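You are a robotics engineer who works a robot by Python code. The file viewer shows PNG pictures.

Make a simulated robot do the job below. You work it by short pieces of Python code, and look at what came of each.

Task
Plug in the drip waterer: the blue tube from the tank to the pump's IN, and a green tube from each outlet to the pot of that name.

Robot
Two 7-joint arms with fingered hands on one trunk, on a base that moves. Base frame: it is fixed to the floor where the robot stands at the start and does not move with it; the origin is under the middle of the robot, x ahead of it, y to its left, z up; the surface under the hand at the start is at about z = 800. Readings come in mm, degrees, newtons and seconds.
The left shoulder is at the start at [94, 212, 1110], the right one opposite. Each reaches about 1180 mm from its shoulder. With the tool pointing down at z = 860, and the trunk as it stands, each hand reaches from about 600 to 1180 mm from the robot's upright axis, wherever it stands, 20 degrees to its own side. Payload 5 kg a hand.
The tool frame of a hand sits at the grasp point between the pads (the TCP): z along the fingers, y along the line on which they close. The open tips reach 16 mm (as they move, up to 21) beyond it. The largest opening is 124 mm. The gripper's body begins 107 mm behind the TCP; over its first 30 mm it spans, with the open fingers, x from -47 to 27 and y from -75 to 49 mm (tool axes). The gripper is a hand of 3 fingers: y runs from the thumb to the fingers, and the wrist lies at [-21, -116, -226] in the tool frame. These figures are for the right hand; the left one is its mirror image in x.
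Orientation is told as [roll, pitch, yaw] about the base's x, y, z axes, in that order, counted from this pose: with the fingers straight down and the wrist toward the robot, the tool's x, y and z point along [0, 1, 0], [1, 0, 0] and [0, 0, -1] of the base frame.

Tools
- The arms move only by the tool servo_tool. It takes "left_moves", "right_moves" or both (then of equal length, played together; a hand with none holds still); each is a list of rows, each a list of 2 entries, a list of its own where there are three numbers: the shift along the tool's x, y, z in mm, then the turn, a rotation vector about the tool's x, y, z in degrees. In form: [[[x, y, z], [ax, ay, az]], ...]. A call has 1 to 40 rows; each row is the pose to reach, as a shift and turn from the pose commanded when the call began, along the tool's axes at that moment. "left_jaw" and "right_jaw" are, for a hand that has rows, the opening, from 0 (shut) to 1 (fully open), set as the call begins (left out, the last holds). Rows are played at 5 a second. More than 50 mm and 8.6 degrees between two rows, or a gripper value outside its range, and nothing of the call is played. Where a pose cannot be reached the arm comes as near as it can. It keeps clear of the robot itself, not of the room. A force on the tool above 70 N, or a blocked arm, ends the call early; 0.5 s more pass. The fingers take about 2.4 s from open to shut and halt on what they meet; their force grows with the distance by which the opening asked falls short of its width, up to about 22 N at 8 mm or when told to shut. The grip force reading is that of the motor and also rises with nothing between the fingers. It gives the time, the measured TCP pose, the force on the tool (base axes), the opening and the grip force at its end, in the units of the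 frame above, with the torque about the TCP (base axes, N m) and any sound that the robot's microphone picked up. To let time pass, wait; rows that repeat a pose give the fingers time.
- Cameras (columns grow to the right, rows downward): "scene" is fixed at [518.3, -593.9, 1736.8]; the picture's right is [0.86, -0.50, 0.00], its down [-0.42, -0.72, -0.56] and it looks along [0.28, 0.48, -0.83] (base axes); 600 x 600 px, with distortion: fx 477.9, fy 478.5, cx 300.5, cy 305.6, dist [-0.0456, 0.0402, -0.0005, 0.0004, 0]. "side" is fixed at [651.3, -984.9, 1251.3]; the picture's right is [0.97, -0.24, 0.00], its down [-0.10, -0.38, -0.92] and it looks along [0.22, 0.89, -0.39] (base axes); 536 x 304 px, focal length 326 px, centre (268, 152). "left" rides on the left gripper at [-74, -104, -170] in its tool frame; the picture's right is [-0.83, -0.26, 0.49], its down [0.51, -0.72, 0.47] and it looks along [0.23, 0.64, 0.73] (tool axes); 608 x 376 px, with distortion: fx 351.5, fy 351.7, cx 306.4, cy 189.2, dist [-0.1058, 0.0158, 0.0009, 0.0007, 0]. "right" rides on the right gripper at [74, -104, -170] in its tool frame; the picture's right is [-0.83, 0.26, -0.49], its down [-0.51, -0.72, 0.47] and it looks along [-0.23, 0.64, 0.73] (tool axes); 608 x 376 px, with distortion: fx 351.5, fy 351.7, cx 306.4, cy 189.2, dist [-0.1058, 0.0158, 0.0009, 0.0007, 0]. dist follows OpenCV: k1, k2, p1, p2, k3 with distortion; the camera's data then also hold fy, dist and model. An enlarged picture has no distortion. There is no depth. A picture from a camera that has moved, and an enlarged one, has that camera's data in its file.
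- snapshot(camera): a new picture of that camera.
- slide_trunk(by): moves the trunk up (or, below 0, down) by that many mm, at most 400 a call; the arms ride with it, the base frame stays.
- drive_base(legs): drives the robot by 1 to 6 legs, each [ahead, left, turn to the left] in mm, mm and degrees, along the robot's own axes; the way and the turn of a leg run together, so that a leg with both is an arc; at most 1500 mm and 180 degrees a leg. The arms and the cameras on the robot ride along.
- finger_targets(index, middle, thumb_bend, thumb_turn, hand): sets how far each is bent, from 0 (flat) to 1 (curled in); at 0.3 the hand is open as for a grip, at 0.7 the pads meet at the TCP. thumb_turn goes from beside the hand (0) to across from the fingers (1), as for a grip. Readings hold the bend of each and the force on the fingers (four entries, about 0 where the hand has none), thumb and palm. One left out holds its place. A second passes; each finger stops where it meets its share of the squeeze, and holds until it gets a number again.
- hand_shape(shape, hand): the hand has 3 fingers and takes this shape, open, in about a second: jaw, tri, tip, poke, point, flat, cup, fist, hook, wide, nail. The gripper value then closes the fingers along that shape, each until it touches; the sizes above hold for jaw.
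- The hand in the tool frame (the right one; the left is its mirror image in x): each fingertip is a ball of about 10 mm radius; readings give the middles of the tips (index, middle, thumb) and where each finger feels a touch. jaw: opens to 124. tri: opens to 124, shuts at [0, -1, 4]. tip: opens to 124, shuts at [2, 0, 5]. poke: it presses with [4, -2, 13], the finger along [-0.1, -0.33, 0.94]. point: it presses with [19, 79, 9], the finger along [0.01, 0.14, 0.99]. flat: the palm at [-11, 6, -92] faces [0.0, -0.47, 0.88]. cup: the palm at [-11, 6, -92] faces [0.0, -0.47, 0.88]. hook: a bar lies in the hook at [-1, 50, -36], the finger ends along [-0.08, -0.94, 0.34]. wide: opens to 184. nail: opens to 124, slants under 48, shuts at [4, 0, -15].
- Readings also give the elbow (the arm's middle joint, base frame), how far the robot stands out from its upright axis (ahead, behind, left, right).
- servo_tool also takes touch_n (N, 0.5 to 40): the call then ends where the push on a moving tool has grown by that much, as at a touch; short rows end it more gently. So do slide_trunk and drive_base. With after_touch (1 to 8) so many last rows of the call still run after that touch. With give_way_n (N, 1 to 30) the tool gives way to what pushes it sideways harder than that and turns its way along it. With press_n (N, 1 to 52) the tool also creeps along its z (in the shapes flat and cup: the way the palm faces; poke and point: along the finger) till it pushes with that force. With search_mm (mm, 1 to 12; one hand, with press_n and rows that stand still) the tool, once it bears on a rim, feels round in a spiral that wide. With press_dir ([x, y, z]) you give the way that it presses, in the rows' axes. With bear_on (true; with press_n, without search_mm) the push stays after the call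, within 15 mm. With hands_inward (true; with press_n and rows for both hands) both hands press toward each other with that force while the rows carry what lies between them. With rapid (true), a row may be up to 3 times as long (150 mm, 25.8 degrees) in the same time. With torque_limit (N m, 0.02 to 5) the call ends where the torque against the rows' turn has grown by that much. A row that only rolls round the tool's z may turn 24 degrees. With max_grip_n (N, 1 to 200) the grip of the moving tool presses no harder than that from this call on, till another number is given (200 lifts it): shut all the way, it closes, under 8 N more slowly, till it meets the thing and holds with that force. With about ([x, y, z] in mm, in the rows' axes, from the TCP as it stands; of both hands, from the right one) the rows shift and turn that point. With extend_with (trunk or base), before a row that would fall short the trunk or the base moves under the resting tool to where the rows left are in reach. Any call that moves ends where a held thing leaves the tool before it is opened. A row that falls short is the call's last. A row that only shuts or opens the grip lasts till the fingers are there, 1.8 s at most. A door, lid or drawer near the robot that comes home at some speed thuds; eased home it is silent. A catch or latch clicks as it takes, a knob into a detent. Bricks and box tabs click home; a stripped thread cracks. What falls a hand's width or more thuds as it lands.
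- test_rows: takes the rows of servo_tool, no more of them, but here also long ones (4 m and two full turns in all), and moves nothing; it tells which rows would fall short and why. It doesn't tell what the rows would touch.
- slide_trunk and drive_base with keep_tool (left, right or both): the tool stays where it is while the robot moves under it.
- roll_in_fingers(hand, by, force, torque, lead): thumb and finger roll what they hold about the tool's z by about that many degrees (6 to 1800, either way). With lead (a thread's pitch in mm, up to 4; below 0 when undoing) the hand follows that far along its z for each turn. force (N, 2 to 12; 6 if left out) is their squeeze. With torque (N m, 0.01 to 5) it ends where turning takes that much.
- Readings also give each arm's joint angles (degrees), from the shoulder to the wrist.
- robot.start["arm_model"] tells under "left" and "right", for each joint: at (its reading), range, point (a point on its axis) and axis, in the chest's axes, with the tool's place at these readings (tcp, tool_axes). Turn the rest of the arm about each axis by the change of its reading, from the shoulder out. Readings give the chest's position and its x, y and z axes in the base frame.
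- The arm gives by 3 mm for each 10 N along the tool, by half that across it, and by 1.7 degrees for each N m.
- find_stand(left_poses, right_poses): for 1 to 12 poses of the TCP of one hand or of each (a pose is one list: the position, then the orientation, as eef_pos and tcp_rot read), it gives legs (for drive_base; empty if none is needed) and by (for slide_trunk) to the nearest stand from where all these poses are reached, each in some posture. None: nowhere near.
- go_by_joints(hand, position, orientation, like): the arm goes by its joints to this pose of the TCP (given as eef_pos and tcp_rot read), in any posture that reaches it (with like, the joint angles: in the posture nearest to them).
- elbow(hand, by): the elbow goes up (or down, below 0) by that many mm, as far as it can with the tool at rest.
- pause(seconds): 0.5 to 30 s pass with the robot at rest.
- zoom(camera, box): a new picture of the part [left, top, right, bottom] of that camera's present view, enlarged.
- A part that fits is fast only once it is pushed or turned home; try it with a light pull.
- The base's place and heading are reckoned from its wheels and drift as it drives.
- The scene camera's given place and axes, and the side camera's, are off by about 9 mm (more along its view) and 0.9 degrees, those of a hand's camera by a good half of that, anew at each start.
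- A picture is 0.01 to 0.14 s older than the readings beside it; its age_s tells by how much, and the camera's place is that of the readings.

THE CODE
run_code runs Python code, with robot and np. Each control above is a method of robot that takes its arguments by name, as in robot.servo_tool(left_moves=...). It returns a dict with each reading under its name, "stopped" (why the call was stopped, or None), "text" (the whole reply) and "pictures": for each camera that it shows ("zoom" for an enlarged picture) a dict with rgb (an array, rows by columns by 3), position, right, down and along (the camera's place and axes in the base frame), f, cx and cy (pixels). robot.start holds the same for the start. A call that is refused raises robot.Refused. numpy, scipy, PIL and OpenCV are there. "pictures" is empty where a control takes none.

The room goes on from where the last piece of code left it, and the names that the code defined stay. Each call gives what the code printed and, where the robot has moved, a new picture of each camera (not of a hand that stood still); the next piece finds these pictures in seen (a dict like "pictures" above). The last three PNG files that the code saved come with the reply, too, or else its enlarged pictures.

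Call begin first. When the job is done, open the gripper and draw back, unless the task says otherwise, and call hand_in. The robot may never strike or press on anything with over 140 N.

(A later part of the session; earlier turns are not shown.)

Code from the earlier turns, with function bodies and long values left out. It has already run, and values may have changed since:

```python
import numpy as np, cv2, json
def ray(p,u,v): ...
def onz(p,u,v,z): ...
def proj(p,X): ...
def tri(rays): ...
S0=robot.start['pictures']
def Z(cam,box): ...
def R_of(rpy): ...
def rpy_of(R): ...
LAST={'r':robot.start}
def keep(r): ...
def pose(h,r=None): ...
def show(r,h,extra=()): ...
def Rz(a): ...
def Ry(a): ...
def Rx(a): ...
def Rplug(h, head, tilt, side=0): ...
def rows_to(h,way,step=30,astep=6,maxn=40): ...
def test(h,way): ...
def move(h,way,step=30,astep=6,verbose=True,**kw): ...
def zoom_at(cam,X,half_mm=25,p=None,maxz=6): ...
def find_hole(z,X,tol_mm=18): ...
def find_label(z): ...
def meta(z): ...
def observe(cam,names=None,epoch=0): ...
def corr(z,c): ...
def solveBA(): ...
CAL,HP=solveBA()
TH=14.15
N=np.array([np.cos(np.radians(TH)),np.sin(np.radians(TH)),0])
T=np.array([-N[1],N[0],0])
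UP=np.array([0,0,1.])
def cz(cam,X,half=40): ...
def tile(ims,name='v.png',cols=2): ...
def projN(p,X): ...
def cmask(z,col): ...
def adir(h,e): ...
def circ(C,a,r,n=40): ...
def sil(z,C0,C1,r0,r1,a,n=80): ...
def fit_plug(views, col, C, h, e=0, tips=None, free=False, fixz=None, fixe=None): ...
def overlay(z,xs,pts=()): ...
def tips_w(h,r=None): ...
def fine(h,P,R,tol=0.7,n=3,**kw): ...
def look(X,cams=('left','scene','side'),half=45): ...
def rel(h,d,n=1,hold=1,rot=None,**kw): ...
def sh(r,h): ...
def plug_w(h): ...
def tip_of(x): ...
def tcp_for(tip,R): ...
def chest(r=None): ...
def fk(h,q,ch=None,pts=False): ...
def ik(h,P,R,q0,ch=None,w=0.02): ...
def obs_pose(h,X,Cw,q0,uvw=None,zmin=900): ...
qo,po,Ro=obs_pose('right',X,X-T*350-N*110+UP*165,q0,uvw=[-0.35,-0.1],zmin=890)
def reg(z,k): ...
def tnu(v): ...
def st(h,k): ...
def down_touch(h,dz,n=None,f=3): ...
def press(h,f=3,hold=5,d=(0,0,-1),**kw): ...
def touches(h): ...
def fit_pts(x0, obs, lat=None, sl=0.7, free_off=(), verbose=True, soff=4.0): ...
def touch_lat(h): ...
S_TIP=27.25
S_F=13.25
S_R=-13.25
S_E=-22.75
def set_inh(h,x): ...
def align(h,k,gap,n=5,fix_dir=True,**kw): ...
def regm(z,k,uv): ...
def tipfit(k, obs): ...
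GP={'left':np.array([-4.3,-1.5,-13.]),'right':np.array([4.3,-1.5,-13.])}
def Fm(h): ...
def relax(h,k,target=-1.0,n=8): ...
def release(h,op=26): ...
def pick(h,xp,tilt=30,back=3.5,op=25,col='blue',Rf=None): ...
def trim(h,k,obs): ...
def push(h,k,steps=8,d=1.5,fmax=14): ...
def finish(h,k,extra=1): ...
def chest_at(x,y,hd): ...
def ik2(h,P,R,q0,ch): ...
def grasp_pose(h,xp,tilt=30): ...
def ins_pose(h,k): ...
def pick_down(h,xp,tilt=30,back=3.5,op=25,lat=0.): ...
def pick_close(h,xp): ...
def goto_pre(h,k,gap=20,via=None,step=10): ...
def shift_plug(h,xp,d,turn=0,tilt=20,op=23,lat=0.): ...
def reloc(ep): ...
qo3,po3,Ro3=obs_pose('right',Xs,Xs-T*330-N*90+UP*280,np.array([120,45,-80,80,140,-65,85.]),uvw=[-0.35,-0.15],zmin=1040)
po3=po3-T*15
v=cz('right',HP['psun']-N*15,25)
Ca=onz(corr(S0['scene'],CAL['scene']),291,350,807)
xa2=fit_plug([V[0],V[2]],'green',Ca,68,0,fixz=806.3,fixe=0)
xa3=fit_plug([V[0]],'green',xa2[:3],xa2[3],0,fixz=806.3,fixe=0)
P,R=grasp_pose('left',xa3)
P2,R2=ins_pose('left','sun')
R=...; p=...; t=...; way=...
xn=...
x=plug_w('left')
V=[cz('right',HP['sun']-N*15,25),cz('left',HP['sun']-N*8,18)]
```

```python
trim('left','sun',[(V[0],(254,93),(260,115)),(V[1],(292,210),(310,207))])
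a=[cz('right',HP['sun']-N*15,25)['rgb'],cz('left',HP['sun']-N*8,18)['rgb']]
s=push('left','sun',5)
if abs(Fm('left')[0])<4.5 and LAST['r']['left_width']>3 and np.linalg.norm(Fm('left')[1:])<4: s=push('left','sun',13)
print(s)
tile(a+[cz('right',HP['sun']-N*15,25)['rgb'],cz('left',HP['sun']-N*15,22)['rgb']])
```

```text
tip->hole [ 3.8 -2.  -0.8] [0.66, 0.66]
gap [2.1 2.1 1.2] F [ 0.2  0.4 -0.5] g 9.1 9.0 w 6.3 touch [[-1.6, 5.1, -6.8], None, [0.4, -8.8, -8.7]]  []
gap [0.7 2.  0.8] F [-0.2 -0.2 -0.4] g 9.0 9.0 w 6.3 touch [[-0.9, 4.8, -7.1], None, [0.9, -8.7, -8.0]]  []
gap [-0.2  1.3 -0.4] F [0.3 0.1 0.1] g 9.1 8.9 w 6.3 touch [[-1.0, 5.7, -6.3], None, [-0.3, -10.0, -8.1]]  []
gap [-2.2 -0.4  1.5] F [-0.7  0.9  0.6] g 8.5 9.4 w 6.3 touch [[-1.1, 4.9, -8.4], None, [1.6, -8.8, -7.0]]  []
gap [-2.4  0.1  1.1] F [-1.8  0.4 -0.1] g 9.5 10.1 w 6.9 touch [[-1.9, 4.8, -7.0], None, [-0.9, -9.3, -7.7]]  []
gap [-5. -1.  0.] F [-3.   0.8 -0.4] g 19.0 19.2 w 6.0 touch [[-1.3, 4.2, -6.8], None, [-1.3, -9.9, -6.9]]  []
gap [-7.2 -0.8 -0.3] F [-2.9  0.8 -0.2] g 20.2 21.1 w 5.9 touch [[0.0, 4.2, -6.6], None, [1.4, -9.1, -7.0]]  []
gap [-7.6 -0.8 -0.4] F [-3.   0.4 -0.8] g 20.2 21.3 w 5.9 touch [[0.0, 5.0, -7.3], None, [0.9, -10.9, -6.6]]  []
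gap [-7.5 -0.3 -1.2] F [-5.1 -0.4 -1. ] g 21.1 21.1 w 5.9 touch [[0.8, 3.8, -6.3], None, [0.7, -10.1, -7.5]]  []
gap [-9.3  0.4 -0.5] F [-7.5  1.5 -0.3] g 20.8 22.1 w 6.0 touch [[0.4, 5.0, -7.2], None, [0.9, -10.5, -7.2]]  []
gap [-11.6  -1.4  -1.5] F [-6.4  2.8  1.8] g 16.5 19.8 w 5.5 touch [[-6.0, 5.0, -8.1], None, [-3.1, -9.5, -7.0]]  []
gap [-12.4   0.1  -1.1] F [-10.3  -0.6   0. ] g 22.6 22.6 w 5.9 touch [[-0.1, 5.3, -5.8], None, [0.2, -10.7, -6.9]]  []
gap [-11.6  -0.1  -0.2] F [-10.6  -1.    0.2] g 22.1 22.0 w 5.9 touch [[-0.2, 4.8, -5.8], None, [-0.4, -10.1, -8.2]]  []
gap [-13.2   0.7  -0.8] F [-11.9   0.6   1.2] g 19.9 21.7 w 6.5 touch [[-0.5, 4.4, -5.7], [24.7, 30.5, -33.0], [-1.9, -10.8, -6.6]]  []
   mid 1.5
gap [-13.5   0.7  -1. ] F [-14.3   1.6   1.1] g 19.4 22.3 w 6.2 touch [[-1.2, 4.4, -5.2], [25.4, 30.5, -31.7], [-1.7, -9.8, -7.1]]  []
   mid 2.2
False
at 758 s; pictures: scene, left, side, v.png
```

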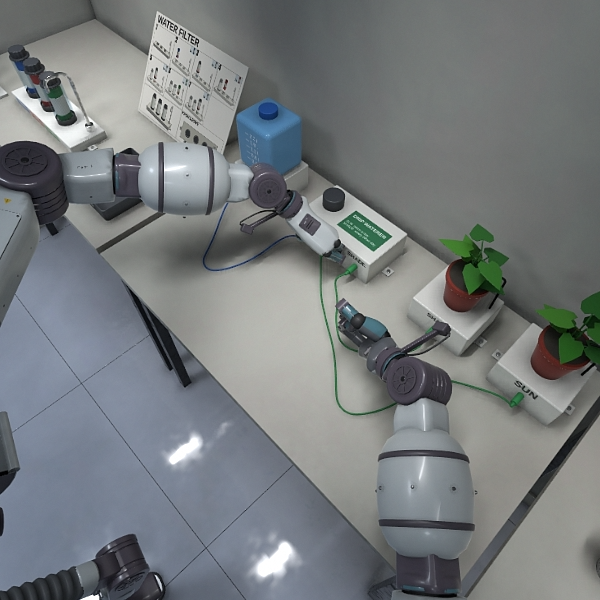

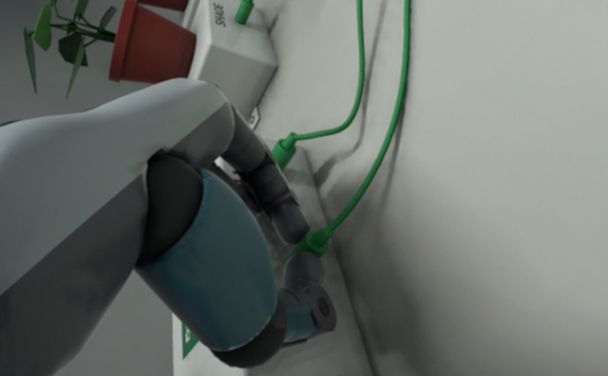

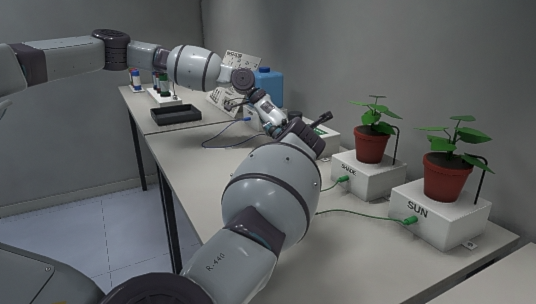

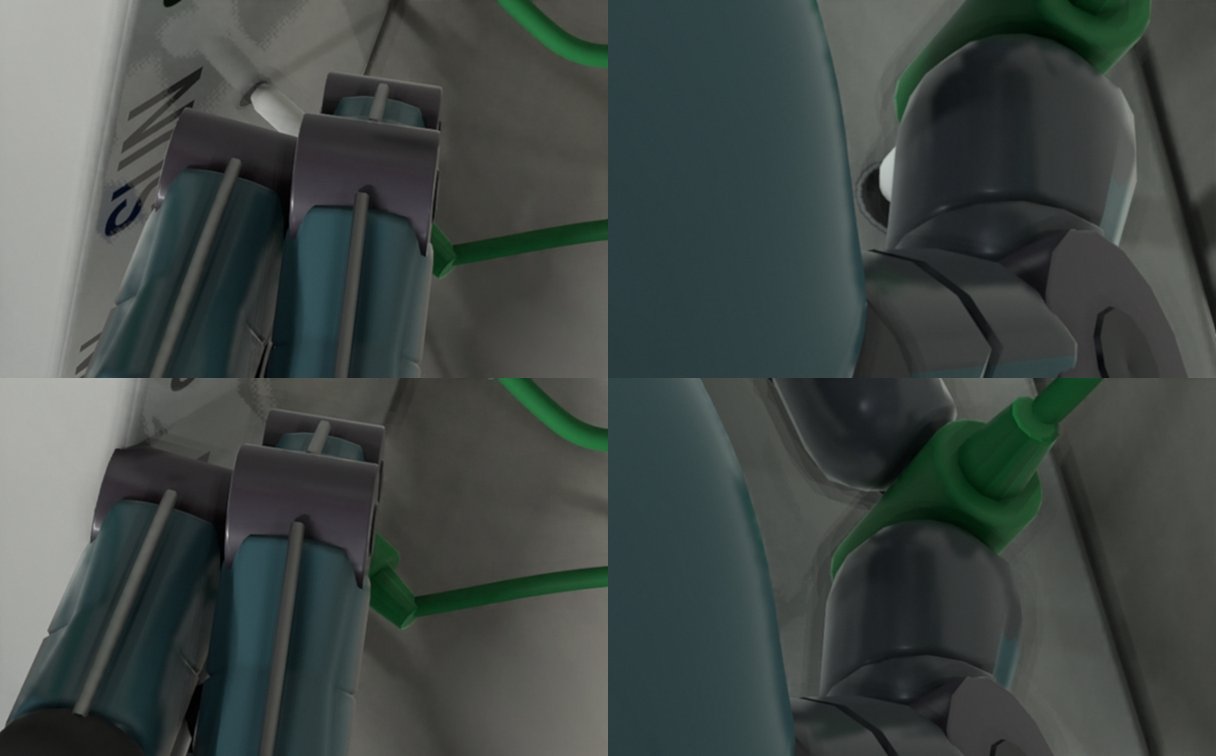

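```python
snap=False
for i in range(4):
    F=Fm('left'); r=rel('left',N*1.5+T*0.2*F[1]+UP*0.2*F[2],n=2,hold=3); st('left','sun'); print(r['left_finger forces'][1])
    if 'snap' in r['text']: snap=True; break
    if Fm('left')[0]<-20: break
print(snap)
if snap:
    finish('left','sun',extra=1)
else:
    relax('left','sun',-3); release('left')
p,R=pose('left'); move('left',[(p-N*40+UP*40,None)],step=12)
tile([cz('right',HP['sun']-N*15,25)['rgb']])
```

```text
gap [-13.2   0.9  -1.9] F [-18.2   2.4   0.6] g 18.4 22.8 w 6.2 touch [[-3.0, 4.2, -6.9], [23.5, 30.0, -31.6], [-1.7, -9.5, -6.2]]  []
7.2
gap [-13.6   0.9  -2. ] F [-21.    2.6   1.2] g 18.0 23.1 w 6.2 touch [[-2.1, 3.8, -7.1], [23.1, 30.2, -31.9], [-0.9, -9.2, -7.2]]  []
10.7
False
gap [-13.5   0.8  -2. ] F [-16.6   0.7   1. ] g 18.2 21.2 w 5.9 touch [[-1.0, 3.7, -5.7], [23.9, 29.9, -32.7], [-1.0, -10.0, -7.5]]  []
gap [-13.2   0.5  -2. ] F [-9.9  0.  -0.1] g 17.8 20.0 w 5.3 touch [[-1.3, 4.9, -6.1], [23.4, 30.3, -32.6], [-0.9, -10.5, -7.0]]  []
gap [-14.6   0.2  -2.1] F [-5.2 -0.4 -0.5] g 17.7 19.4 w 5.2 touch [[-1.4, 5.5, -5.5], [24.5, 29.8, -32.2], [-1.2, -10.4, -7.2]]  []
gap [-14.3  -0.3  -1.9] F [-2.3 -0.7  0.6] g 18.4 18.9 w 4.7 touch [[-0.1, 4.6, -6.6], [24.0, 30.5, -32.9], [-1.8, -8.8, -7.3]]  []
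t 766.5 None p [964.0, 42.2, 835.8] F [-5.7, -0.75, 0.26] w 26.6 g 0.1 [0.1, 6.9, 0.0, 0.1, 0.1, 0.0] tips [-4.6, 23.0, -14.0] [-3.4, -24.4, -15.7] touch [None, [24.8, 42.1, -30.6], None]
t 768.4 None p [952.4, 40.5, 866.3] F [0.2, 0.3, 0.0] w 26.6 g 0.1 [0.0, 0.0, 0.0, 0.0, 0.0, 0.1] tips [-4.6, 23.0, -14.0] [-3.4, -24.4, -15.7] touch None
left at [912.2  30.4 907.2] [30.3, 0.0, -71.6] err [-1.4 -0.3  0.9] 0 stop None F [-0.4, 0.3, 0.8] w 26.6 elbow [373.6, 256.5, 1167.6]
at 770 s; pictures: scene, left, side, v.png
```

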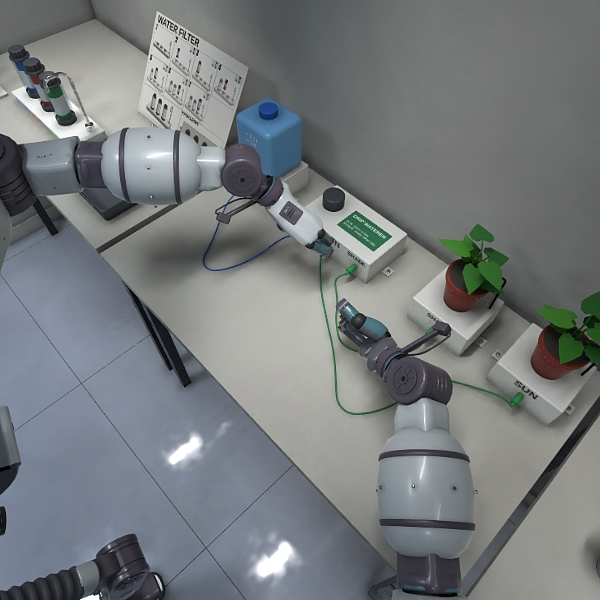

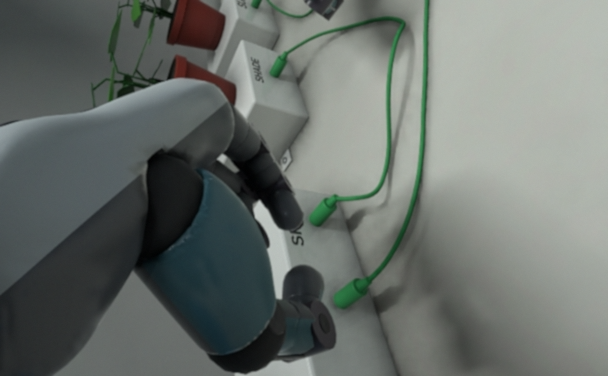

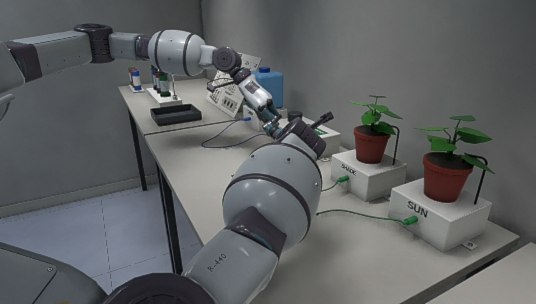

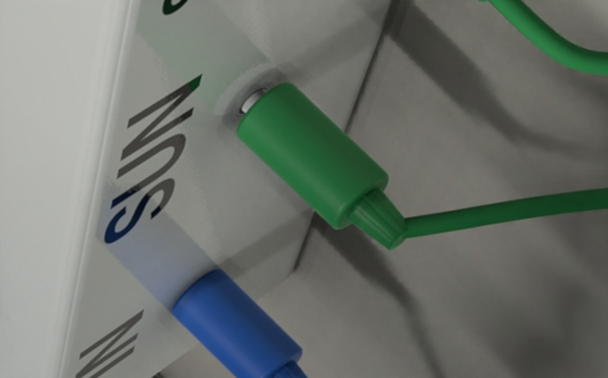

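```python
R2=Rplug('left',TH,40); A=HP['sun']+T*0.5+UP*1.3-N*(2.5+17.5); P2=A-R2@GP['left']
print(test('left',[(P2+UP*28-N*12,R2),(P2,R2),(P2+N*12,R2)])[:60])
move('left',[(P2+UP*28-N*12,R2)],step=8,astep=3)
r=move('left',[(P2,R2)],step=4,touch_n=3)
v0=cz('left',HP['sun']-N*15,22)
if not r['stopped']:
    r=rel('left',[0,0,0],hold=8,left_jaw=0,max_grip_n=6); sh(r,'left')
    r=rel('left',[0,0,0],hold=6,left_jaw=0,max_grip_n=200); sh(r,'left')
    set_inh('left',np.r_[HP['sun']-N*(S_F+3),TH,0])
    s=push('left','sun',10,fmax=17); print(s)
tile([v0['rgb'],cz('left',HP['sun']-N*15,22)['rgb'],cz('right',HP['sun']-N*15,25)['rgb']])
```

```text
every row is in reach
left fingertips at the last pose, as n
left at [952.4  41.2 861.3] [39.9, 0.2, -75.8] err [1.5 1.9 0.3] 0.2 stop None F [0.6, -0.1, 0.8] w 26.6 elbow [385.9, 252.2, 1148.4]
left at [962.1  41.3 832.8] [39.9, 0.2, -75.7] err [-0.4 -1.  -0.2] 0.3 stop None F [-0.2, 0.2, -0.2] w 26.6 elbow [399.6, 243.6, 1133.3]
t 777.4 None p [960.5, 40.4, 831.9] F [0.68, -0.91, 0.45] w 7.7 g 6.1 [6.1, 0.0, 0.0, 0.0, 3.9, 0.1] tips [-6.2, 10.6, -13.8] [-2.8, -20.2, -17.2] touch [[-4.2, 3.5, -11.3], None, [-5.2, -12.1, -13.5]]
t 778.9 None p [959.1, 40.6, 833.1] F [-0.67, -1.74, 0.86] w 3.8 g 22.3 [24.3, 0.0, 0.0, 0.1, 22.1, 0.0] tips [-6.2, 10.4, -13.3] [-0.7, -19.1, -16.1] touch [[-2.7, 3.1, -6.4], None, [-0.1, -10.0, -9.1]]
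gap [-11.3   0.2  -0.1] F [-6.4 -0.6  0.5] g 24.4 22.8 w 3.8 touch [[-2.1, 3.2, -7.5], None, [-0.6, -12.7, -8.7]]  []
gap [-11.9   0.7  -0.2] F [-9.8 -0.5  1.7] g 24.2 23.2 w 3.8 touch [[-2.4, 3.0, -7.2], None, [-0.1, -11.4, -8.4]]  []
gap [-14.9   0.4  -1.8] F [-10.3  -1.5   0.6] g 23.9 22.0 w 4.1 touch [[-2.1, 2.7, -6.9], None, [-0.1, -11.6, -9.3]]  ['heard: snap']
True
at 782 s; pictures: scene, left, side, v.png
```

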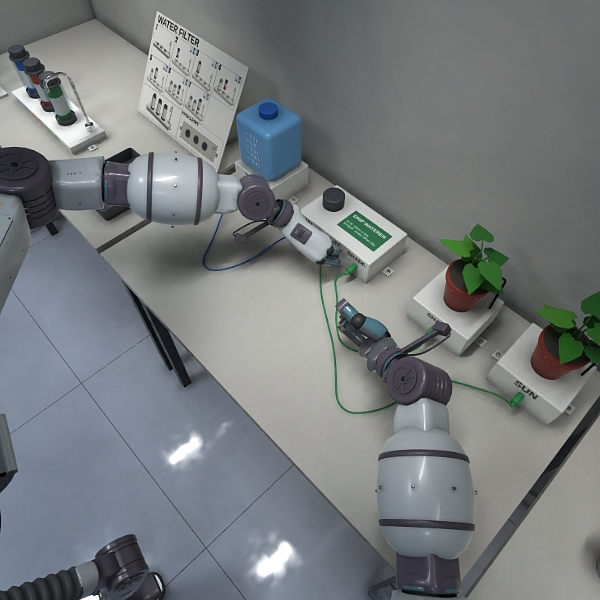

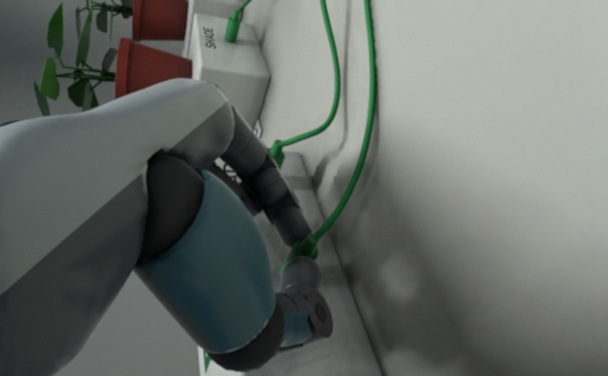

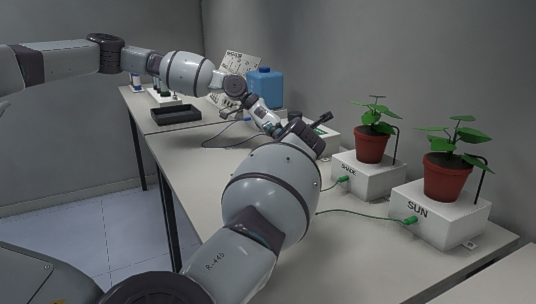

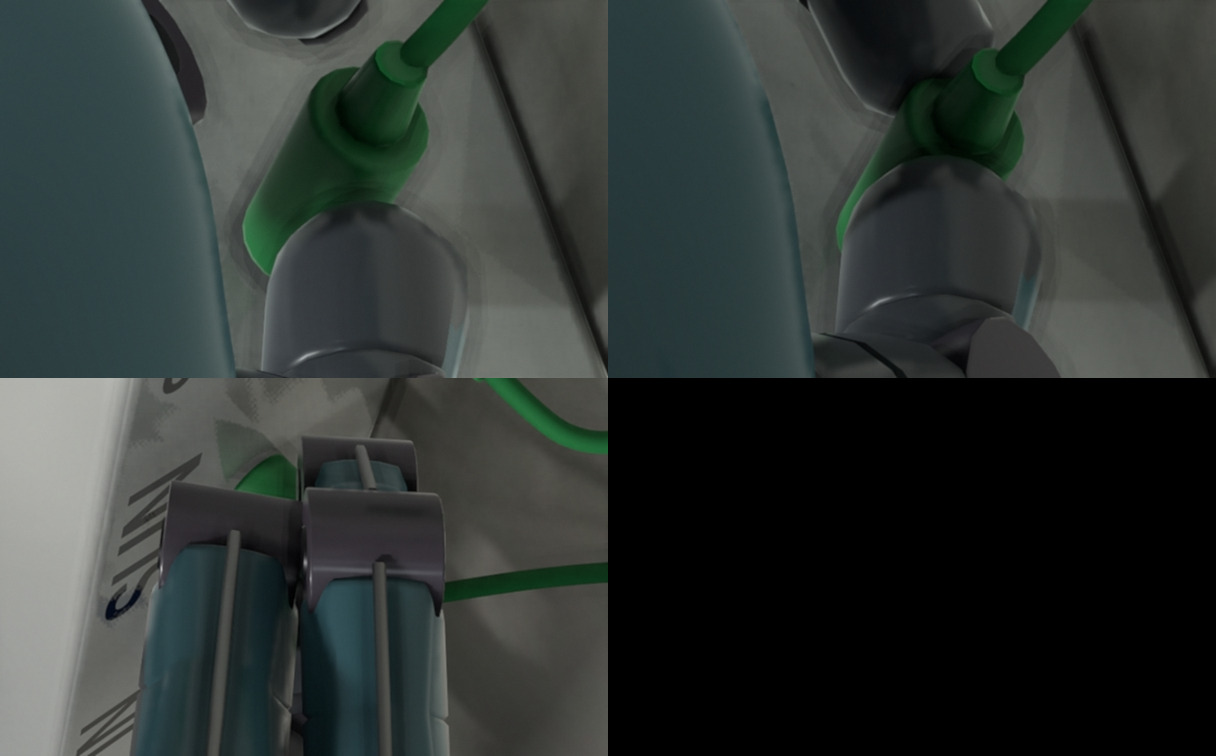

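```python
finish('left','sun',extra=1)
p,R=pose('left'); move('left',[(p-N*40+UP*40,None),([760,120,1060],Rplug('left',40,25))],step=15)
tile([cz('right',HP[k]-N*15,25)['rgb'] for k in ('tank','in','sun','shade')])
```

```text
gap [-15.2   1.1  -1. ] F [-9.8 -1.5  1.8] g 24.5 21.9 w 4.5 touch [[-1.4, 1.5, -8.0], None, [-1.4, -12.8, -9.3]]  []
gap [-15.1   1.1  -1. ] F [-3.8 -1.4  1.8] g 22.7 20.6 w 4.3 touch [[-2.4, 2.0, -7.9], None, [-2.0, -11.9, -10.1]]  []
gap [-15.    1.1  -1.1] F [-0.1 -1.   0.5] g 21.1 19.9 w 4.1 touch [[-2.0, 2.9, -8.4], None, [-1.8, -12.1, -10.2]]  []
gap [-14.7   1.2  -0.8] F [ 3.1 -0.1  1.8] g 20.2 19.8 w 4.2 touch [[-1.6, 1.5, -7.9], None, [-1.7, -12.3, -9.2]]  []
gap [-14.7   1.1  -0.9] F [ 0.9 -0.3  0.5] g 20.6 20.1 w 4.2 touch [[-1.6, 1.3, -7.9], None, [-1.9, -12.1, -9.1]]  []
t 789.7 None p [964.0, 39.4, 834.4] F [0.09, -0.04, 0.01] w 27.0 g 0.0 [0.0, 0.0, 0.0, 0.1, 0.0, 0.0] tips [-3.5, 22.9, -14.1] [-3.4, -23.8, -15.8] touch None
t 791.6 None p [949.0, 37.0, 865.8] F [-0.3, -0.5, 0.3] w 27.0 g 0.0 [0.1, 0.0, 0.0, 0.1, 0.0, 0.0] tips [-3.5, 22.9, -14.1] [-3.4, -23.8, -15.8] touch None
left at [ 760.   122.4 1059.9] [25.0, -0.4, -50.2] err [ 0.   2.4 -0.1] 0.4 stop None F [-0.5, 0.4, 0.0] w 27.1 elbow [222.5, 300.5, 1152.6]
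at 796 s; pictures: scene, left, side, v.png
```

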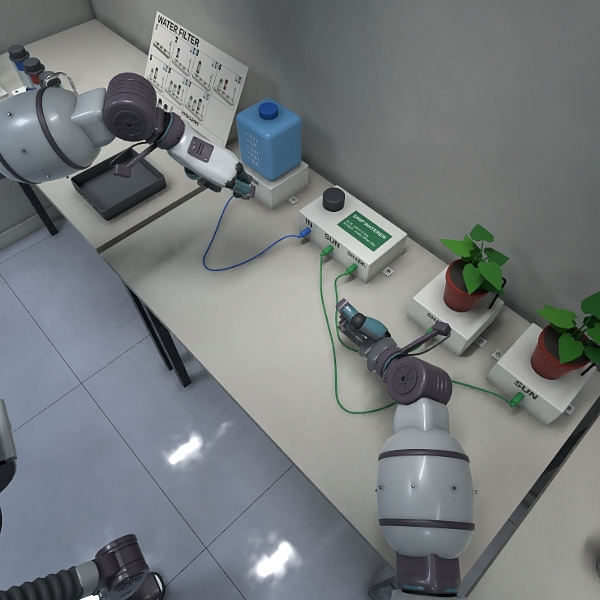

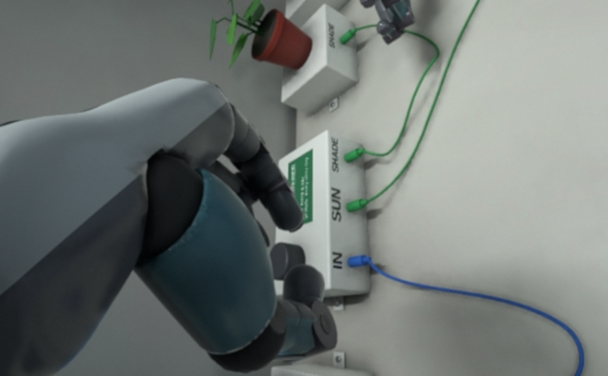

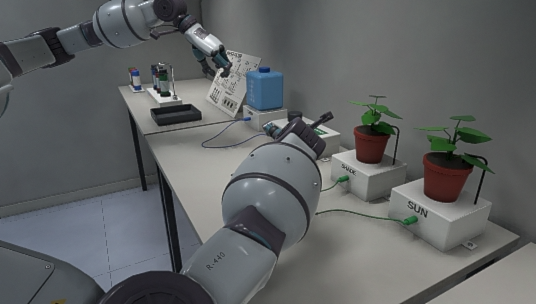

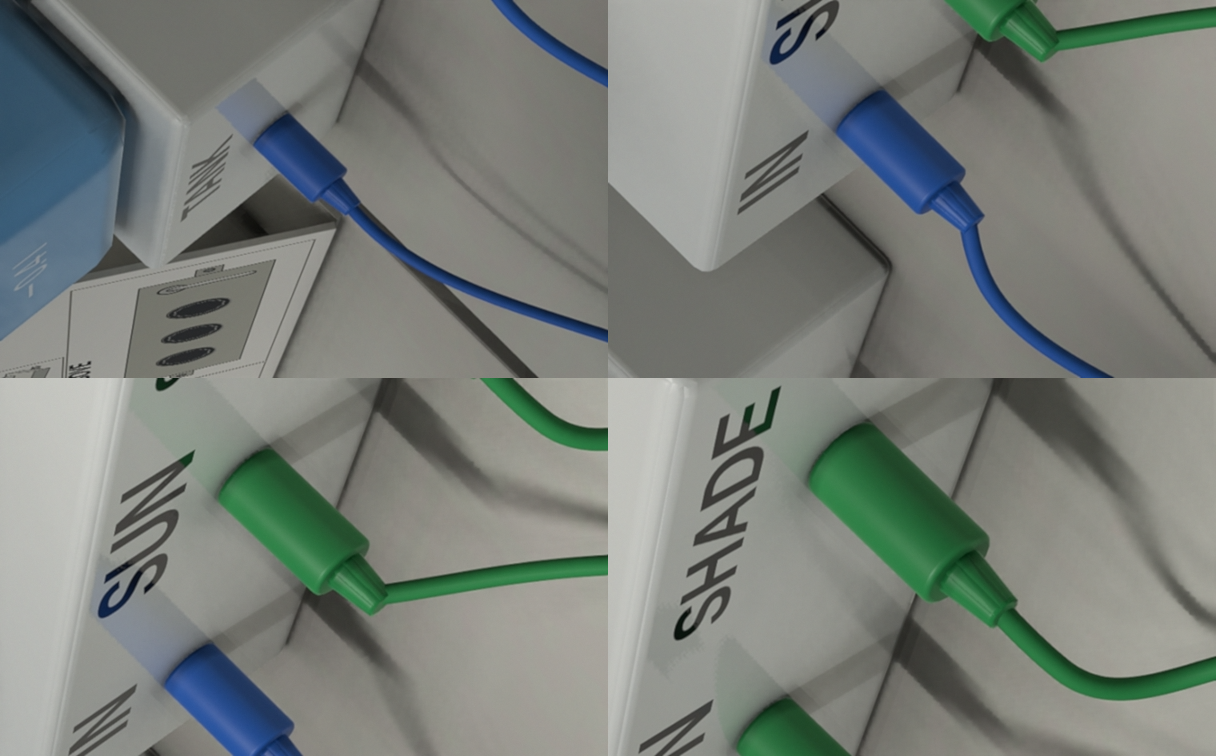

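```python
move('right',[([870,-330,1050],Ro)],step=15)
ims=[]
move('right',[([900,-430,1050],Ro)],step=15)
z=cz('right',HP['pshade']-N*15,25); ims.append(z['rgb'] if z else None)
move('right',[([950,-600,1100],Ro3),(po3+[0,0,20],Ro3)],step=15,astep=5)
z=cz('right',HP['psun']-N*15,25); ims.append(z['rgb'] if z else None)
way=[([900,-680,1150],Ro3),([780,-720,1150],R_of([-15,-15,45]))]
t=test('right',way); print(t[:80]); move('right',way,step=20,astep=6)
pl,Rl=pose('left'); move('left',[([680,60,1130],Rl)],step=20)
for h in ('left','right'):
    keep(robot.hand_shape(shape='jaw',hand=h)); rel(h,[0,0,0],hold=3,**{h+'_jaw':1.0})
r=keep(robot.pause(seconds=8)); print(r['left_width'],r['right_width'],r['left_eef_pos'],r['right_eef_pos'],[l for l in r['text'].split('\n') if 'heard' in l])
tile(ims+[Z('scene',[190,140,590,540])['rgb'],Z('side',[190,80,510,260])['rgb']])
```

```text
right at [ 867.9 -328.9 1048.4] [114.3, 71.0, 37.3] err [-2.1  1.1 -1.6] 0.4 stop None F [0.0, -0.3, 0.2] w 26.8 elbow [553.4, -858.6, 1013.6]
right at [ 901.4 -431.5 1049.5] [112.9, 70.8, 36.0] err [ 1.4 -1.5 -0.5] 0.2 stop None F [-0.3, 0.1, 0.0] w 26.8 elbow [532.6, -889.2, 1017.6]
right at [1002.4 -660.5 1059.5] [-88.1, 72.8, 176.1] err [ 1.5 -0.8 -0.4] 0.2 stop None F [-0.3, -0.5, -0.4] w 26.8 elbow [555.7, -878.9, 1103.5]
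every row is in reach
right fingertips at the last pose, as now bent (base frame
right at [ 778.5 -717.1 1151.3] [-15.1, -14.8, 44.9] err [-1.5  2.9  1.3] 0.3 stop None F [-0.5, -0.4, 0.1] w 26.8 elbow [318.8, -1051.2, 1134.4]
left at [ 677.8   59.1 1129.3] [25.0, -0.4, -50.2] err [-2.2 -0.9 -0.7] 0.1 stop None F [-1.3, -0.1, -0.1] w 27.1 elbow [201.3, 303.1, 1153.8]
118.5 116.0 [677.8, 59.0, 1129.4] [778.2, -717.4, 1151.4] []
at 828 s; pictures: scene, right, left, side, v.png
```

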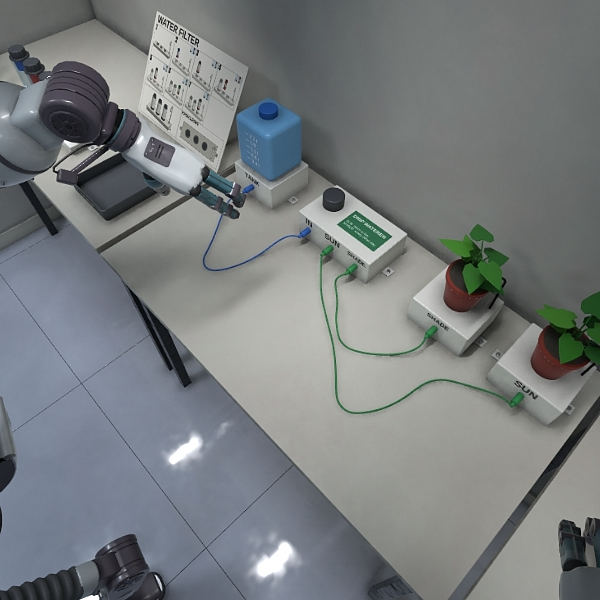

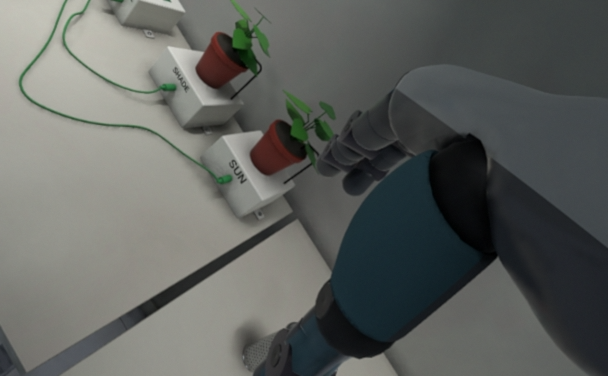

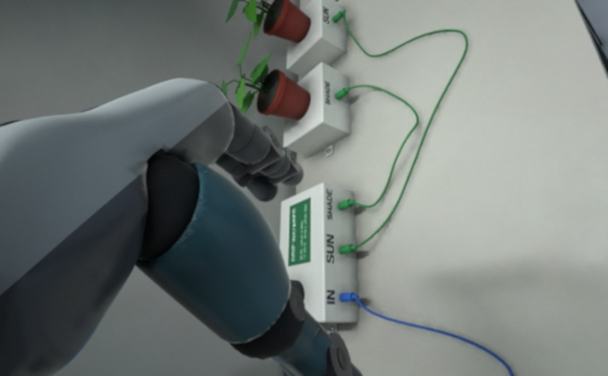

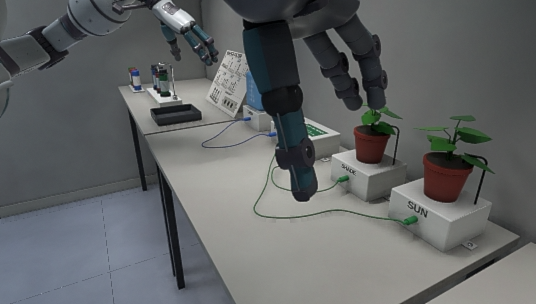

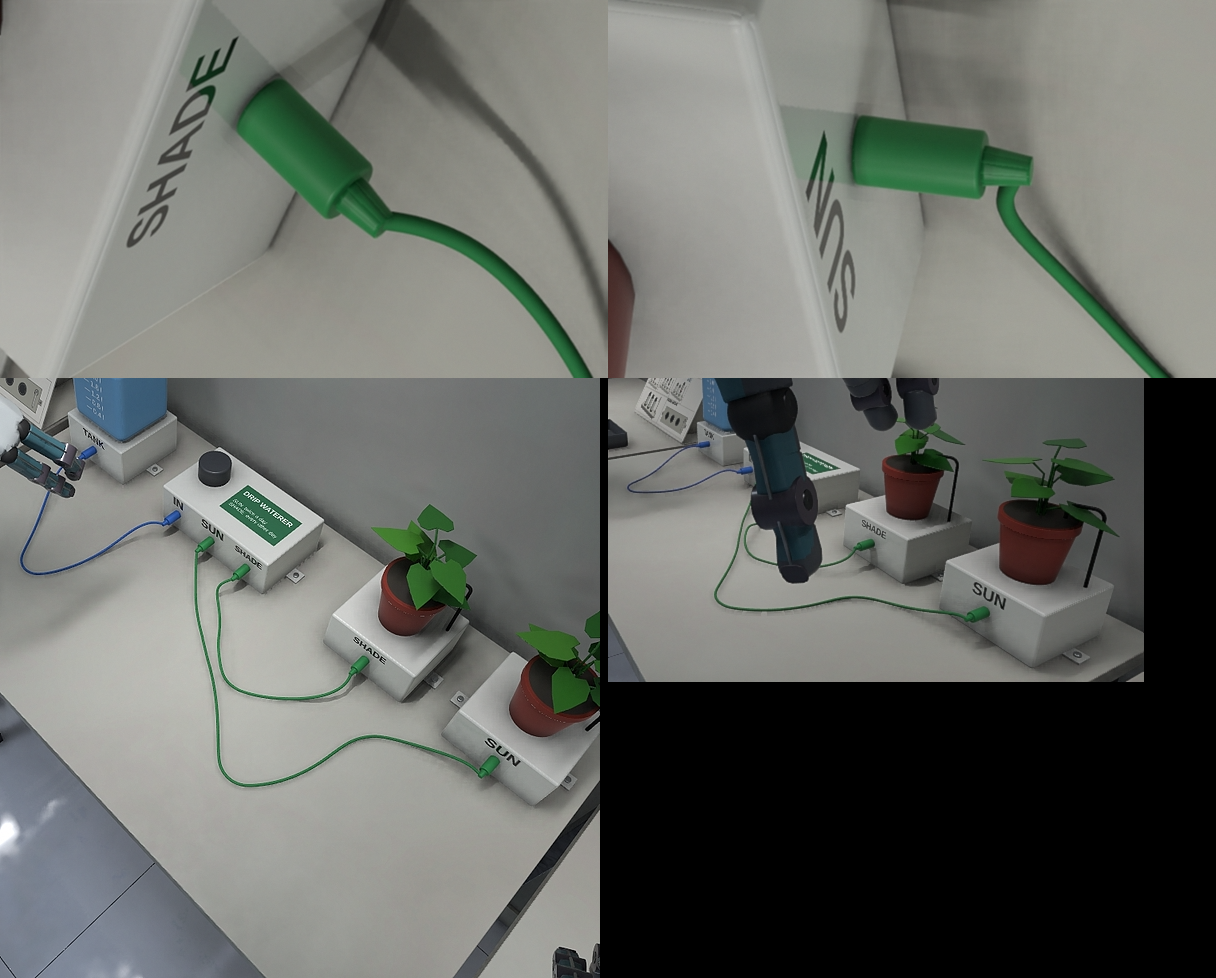

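Request:
hand_in()

```text
Handed in.
```

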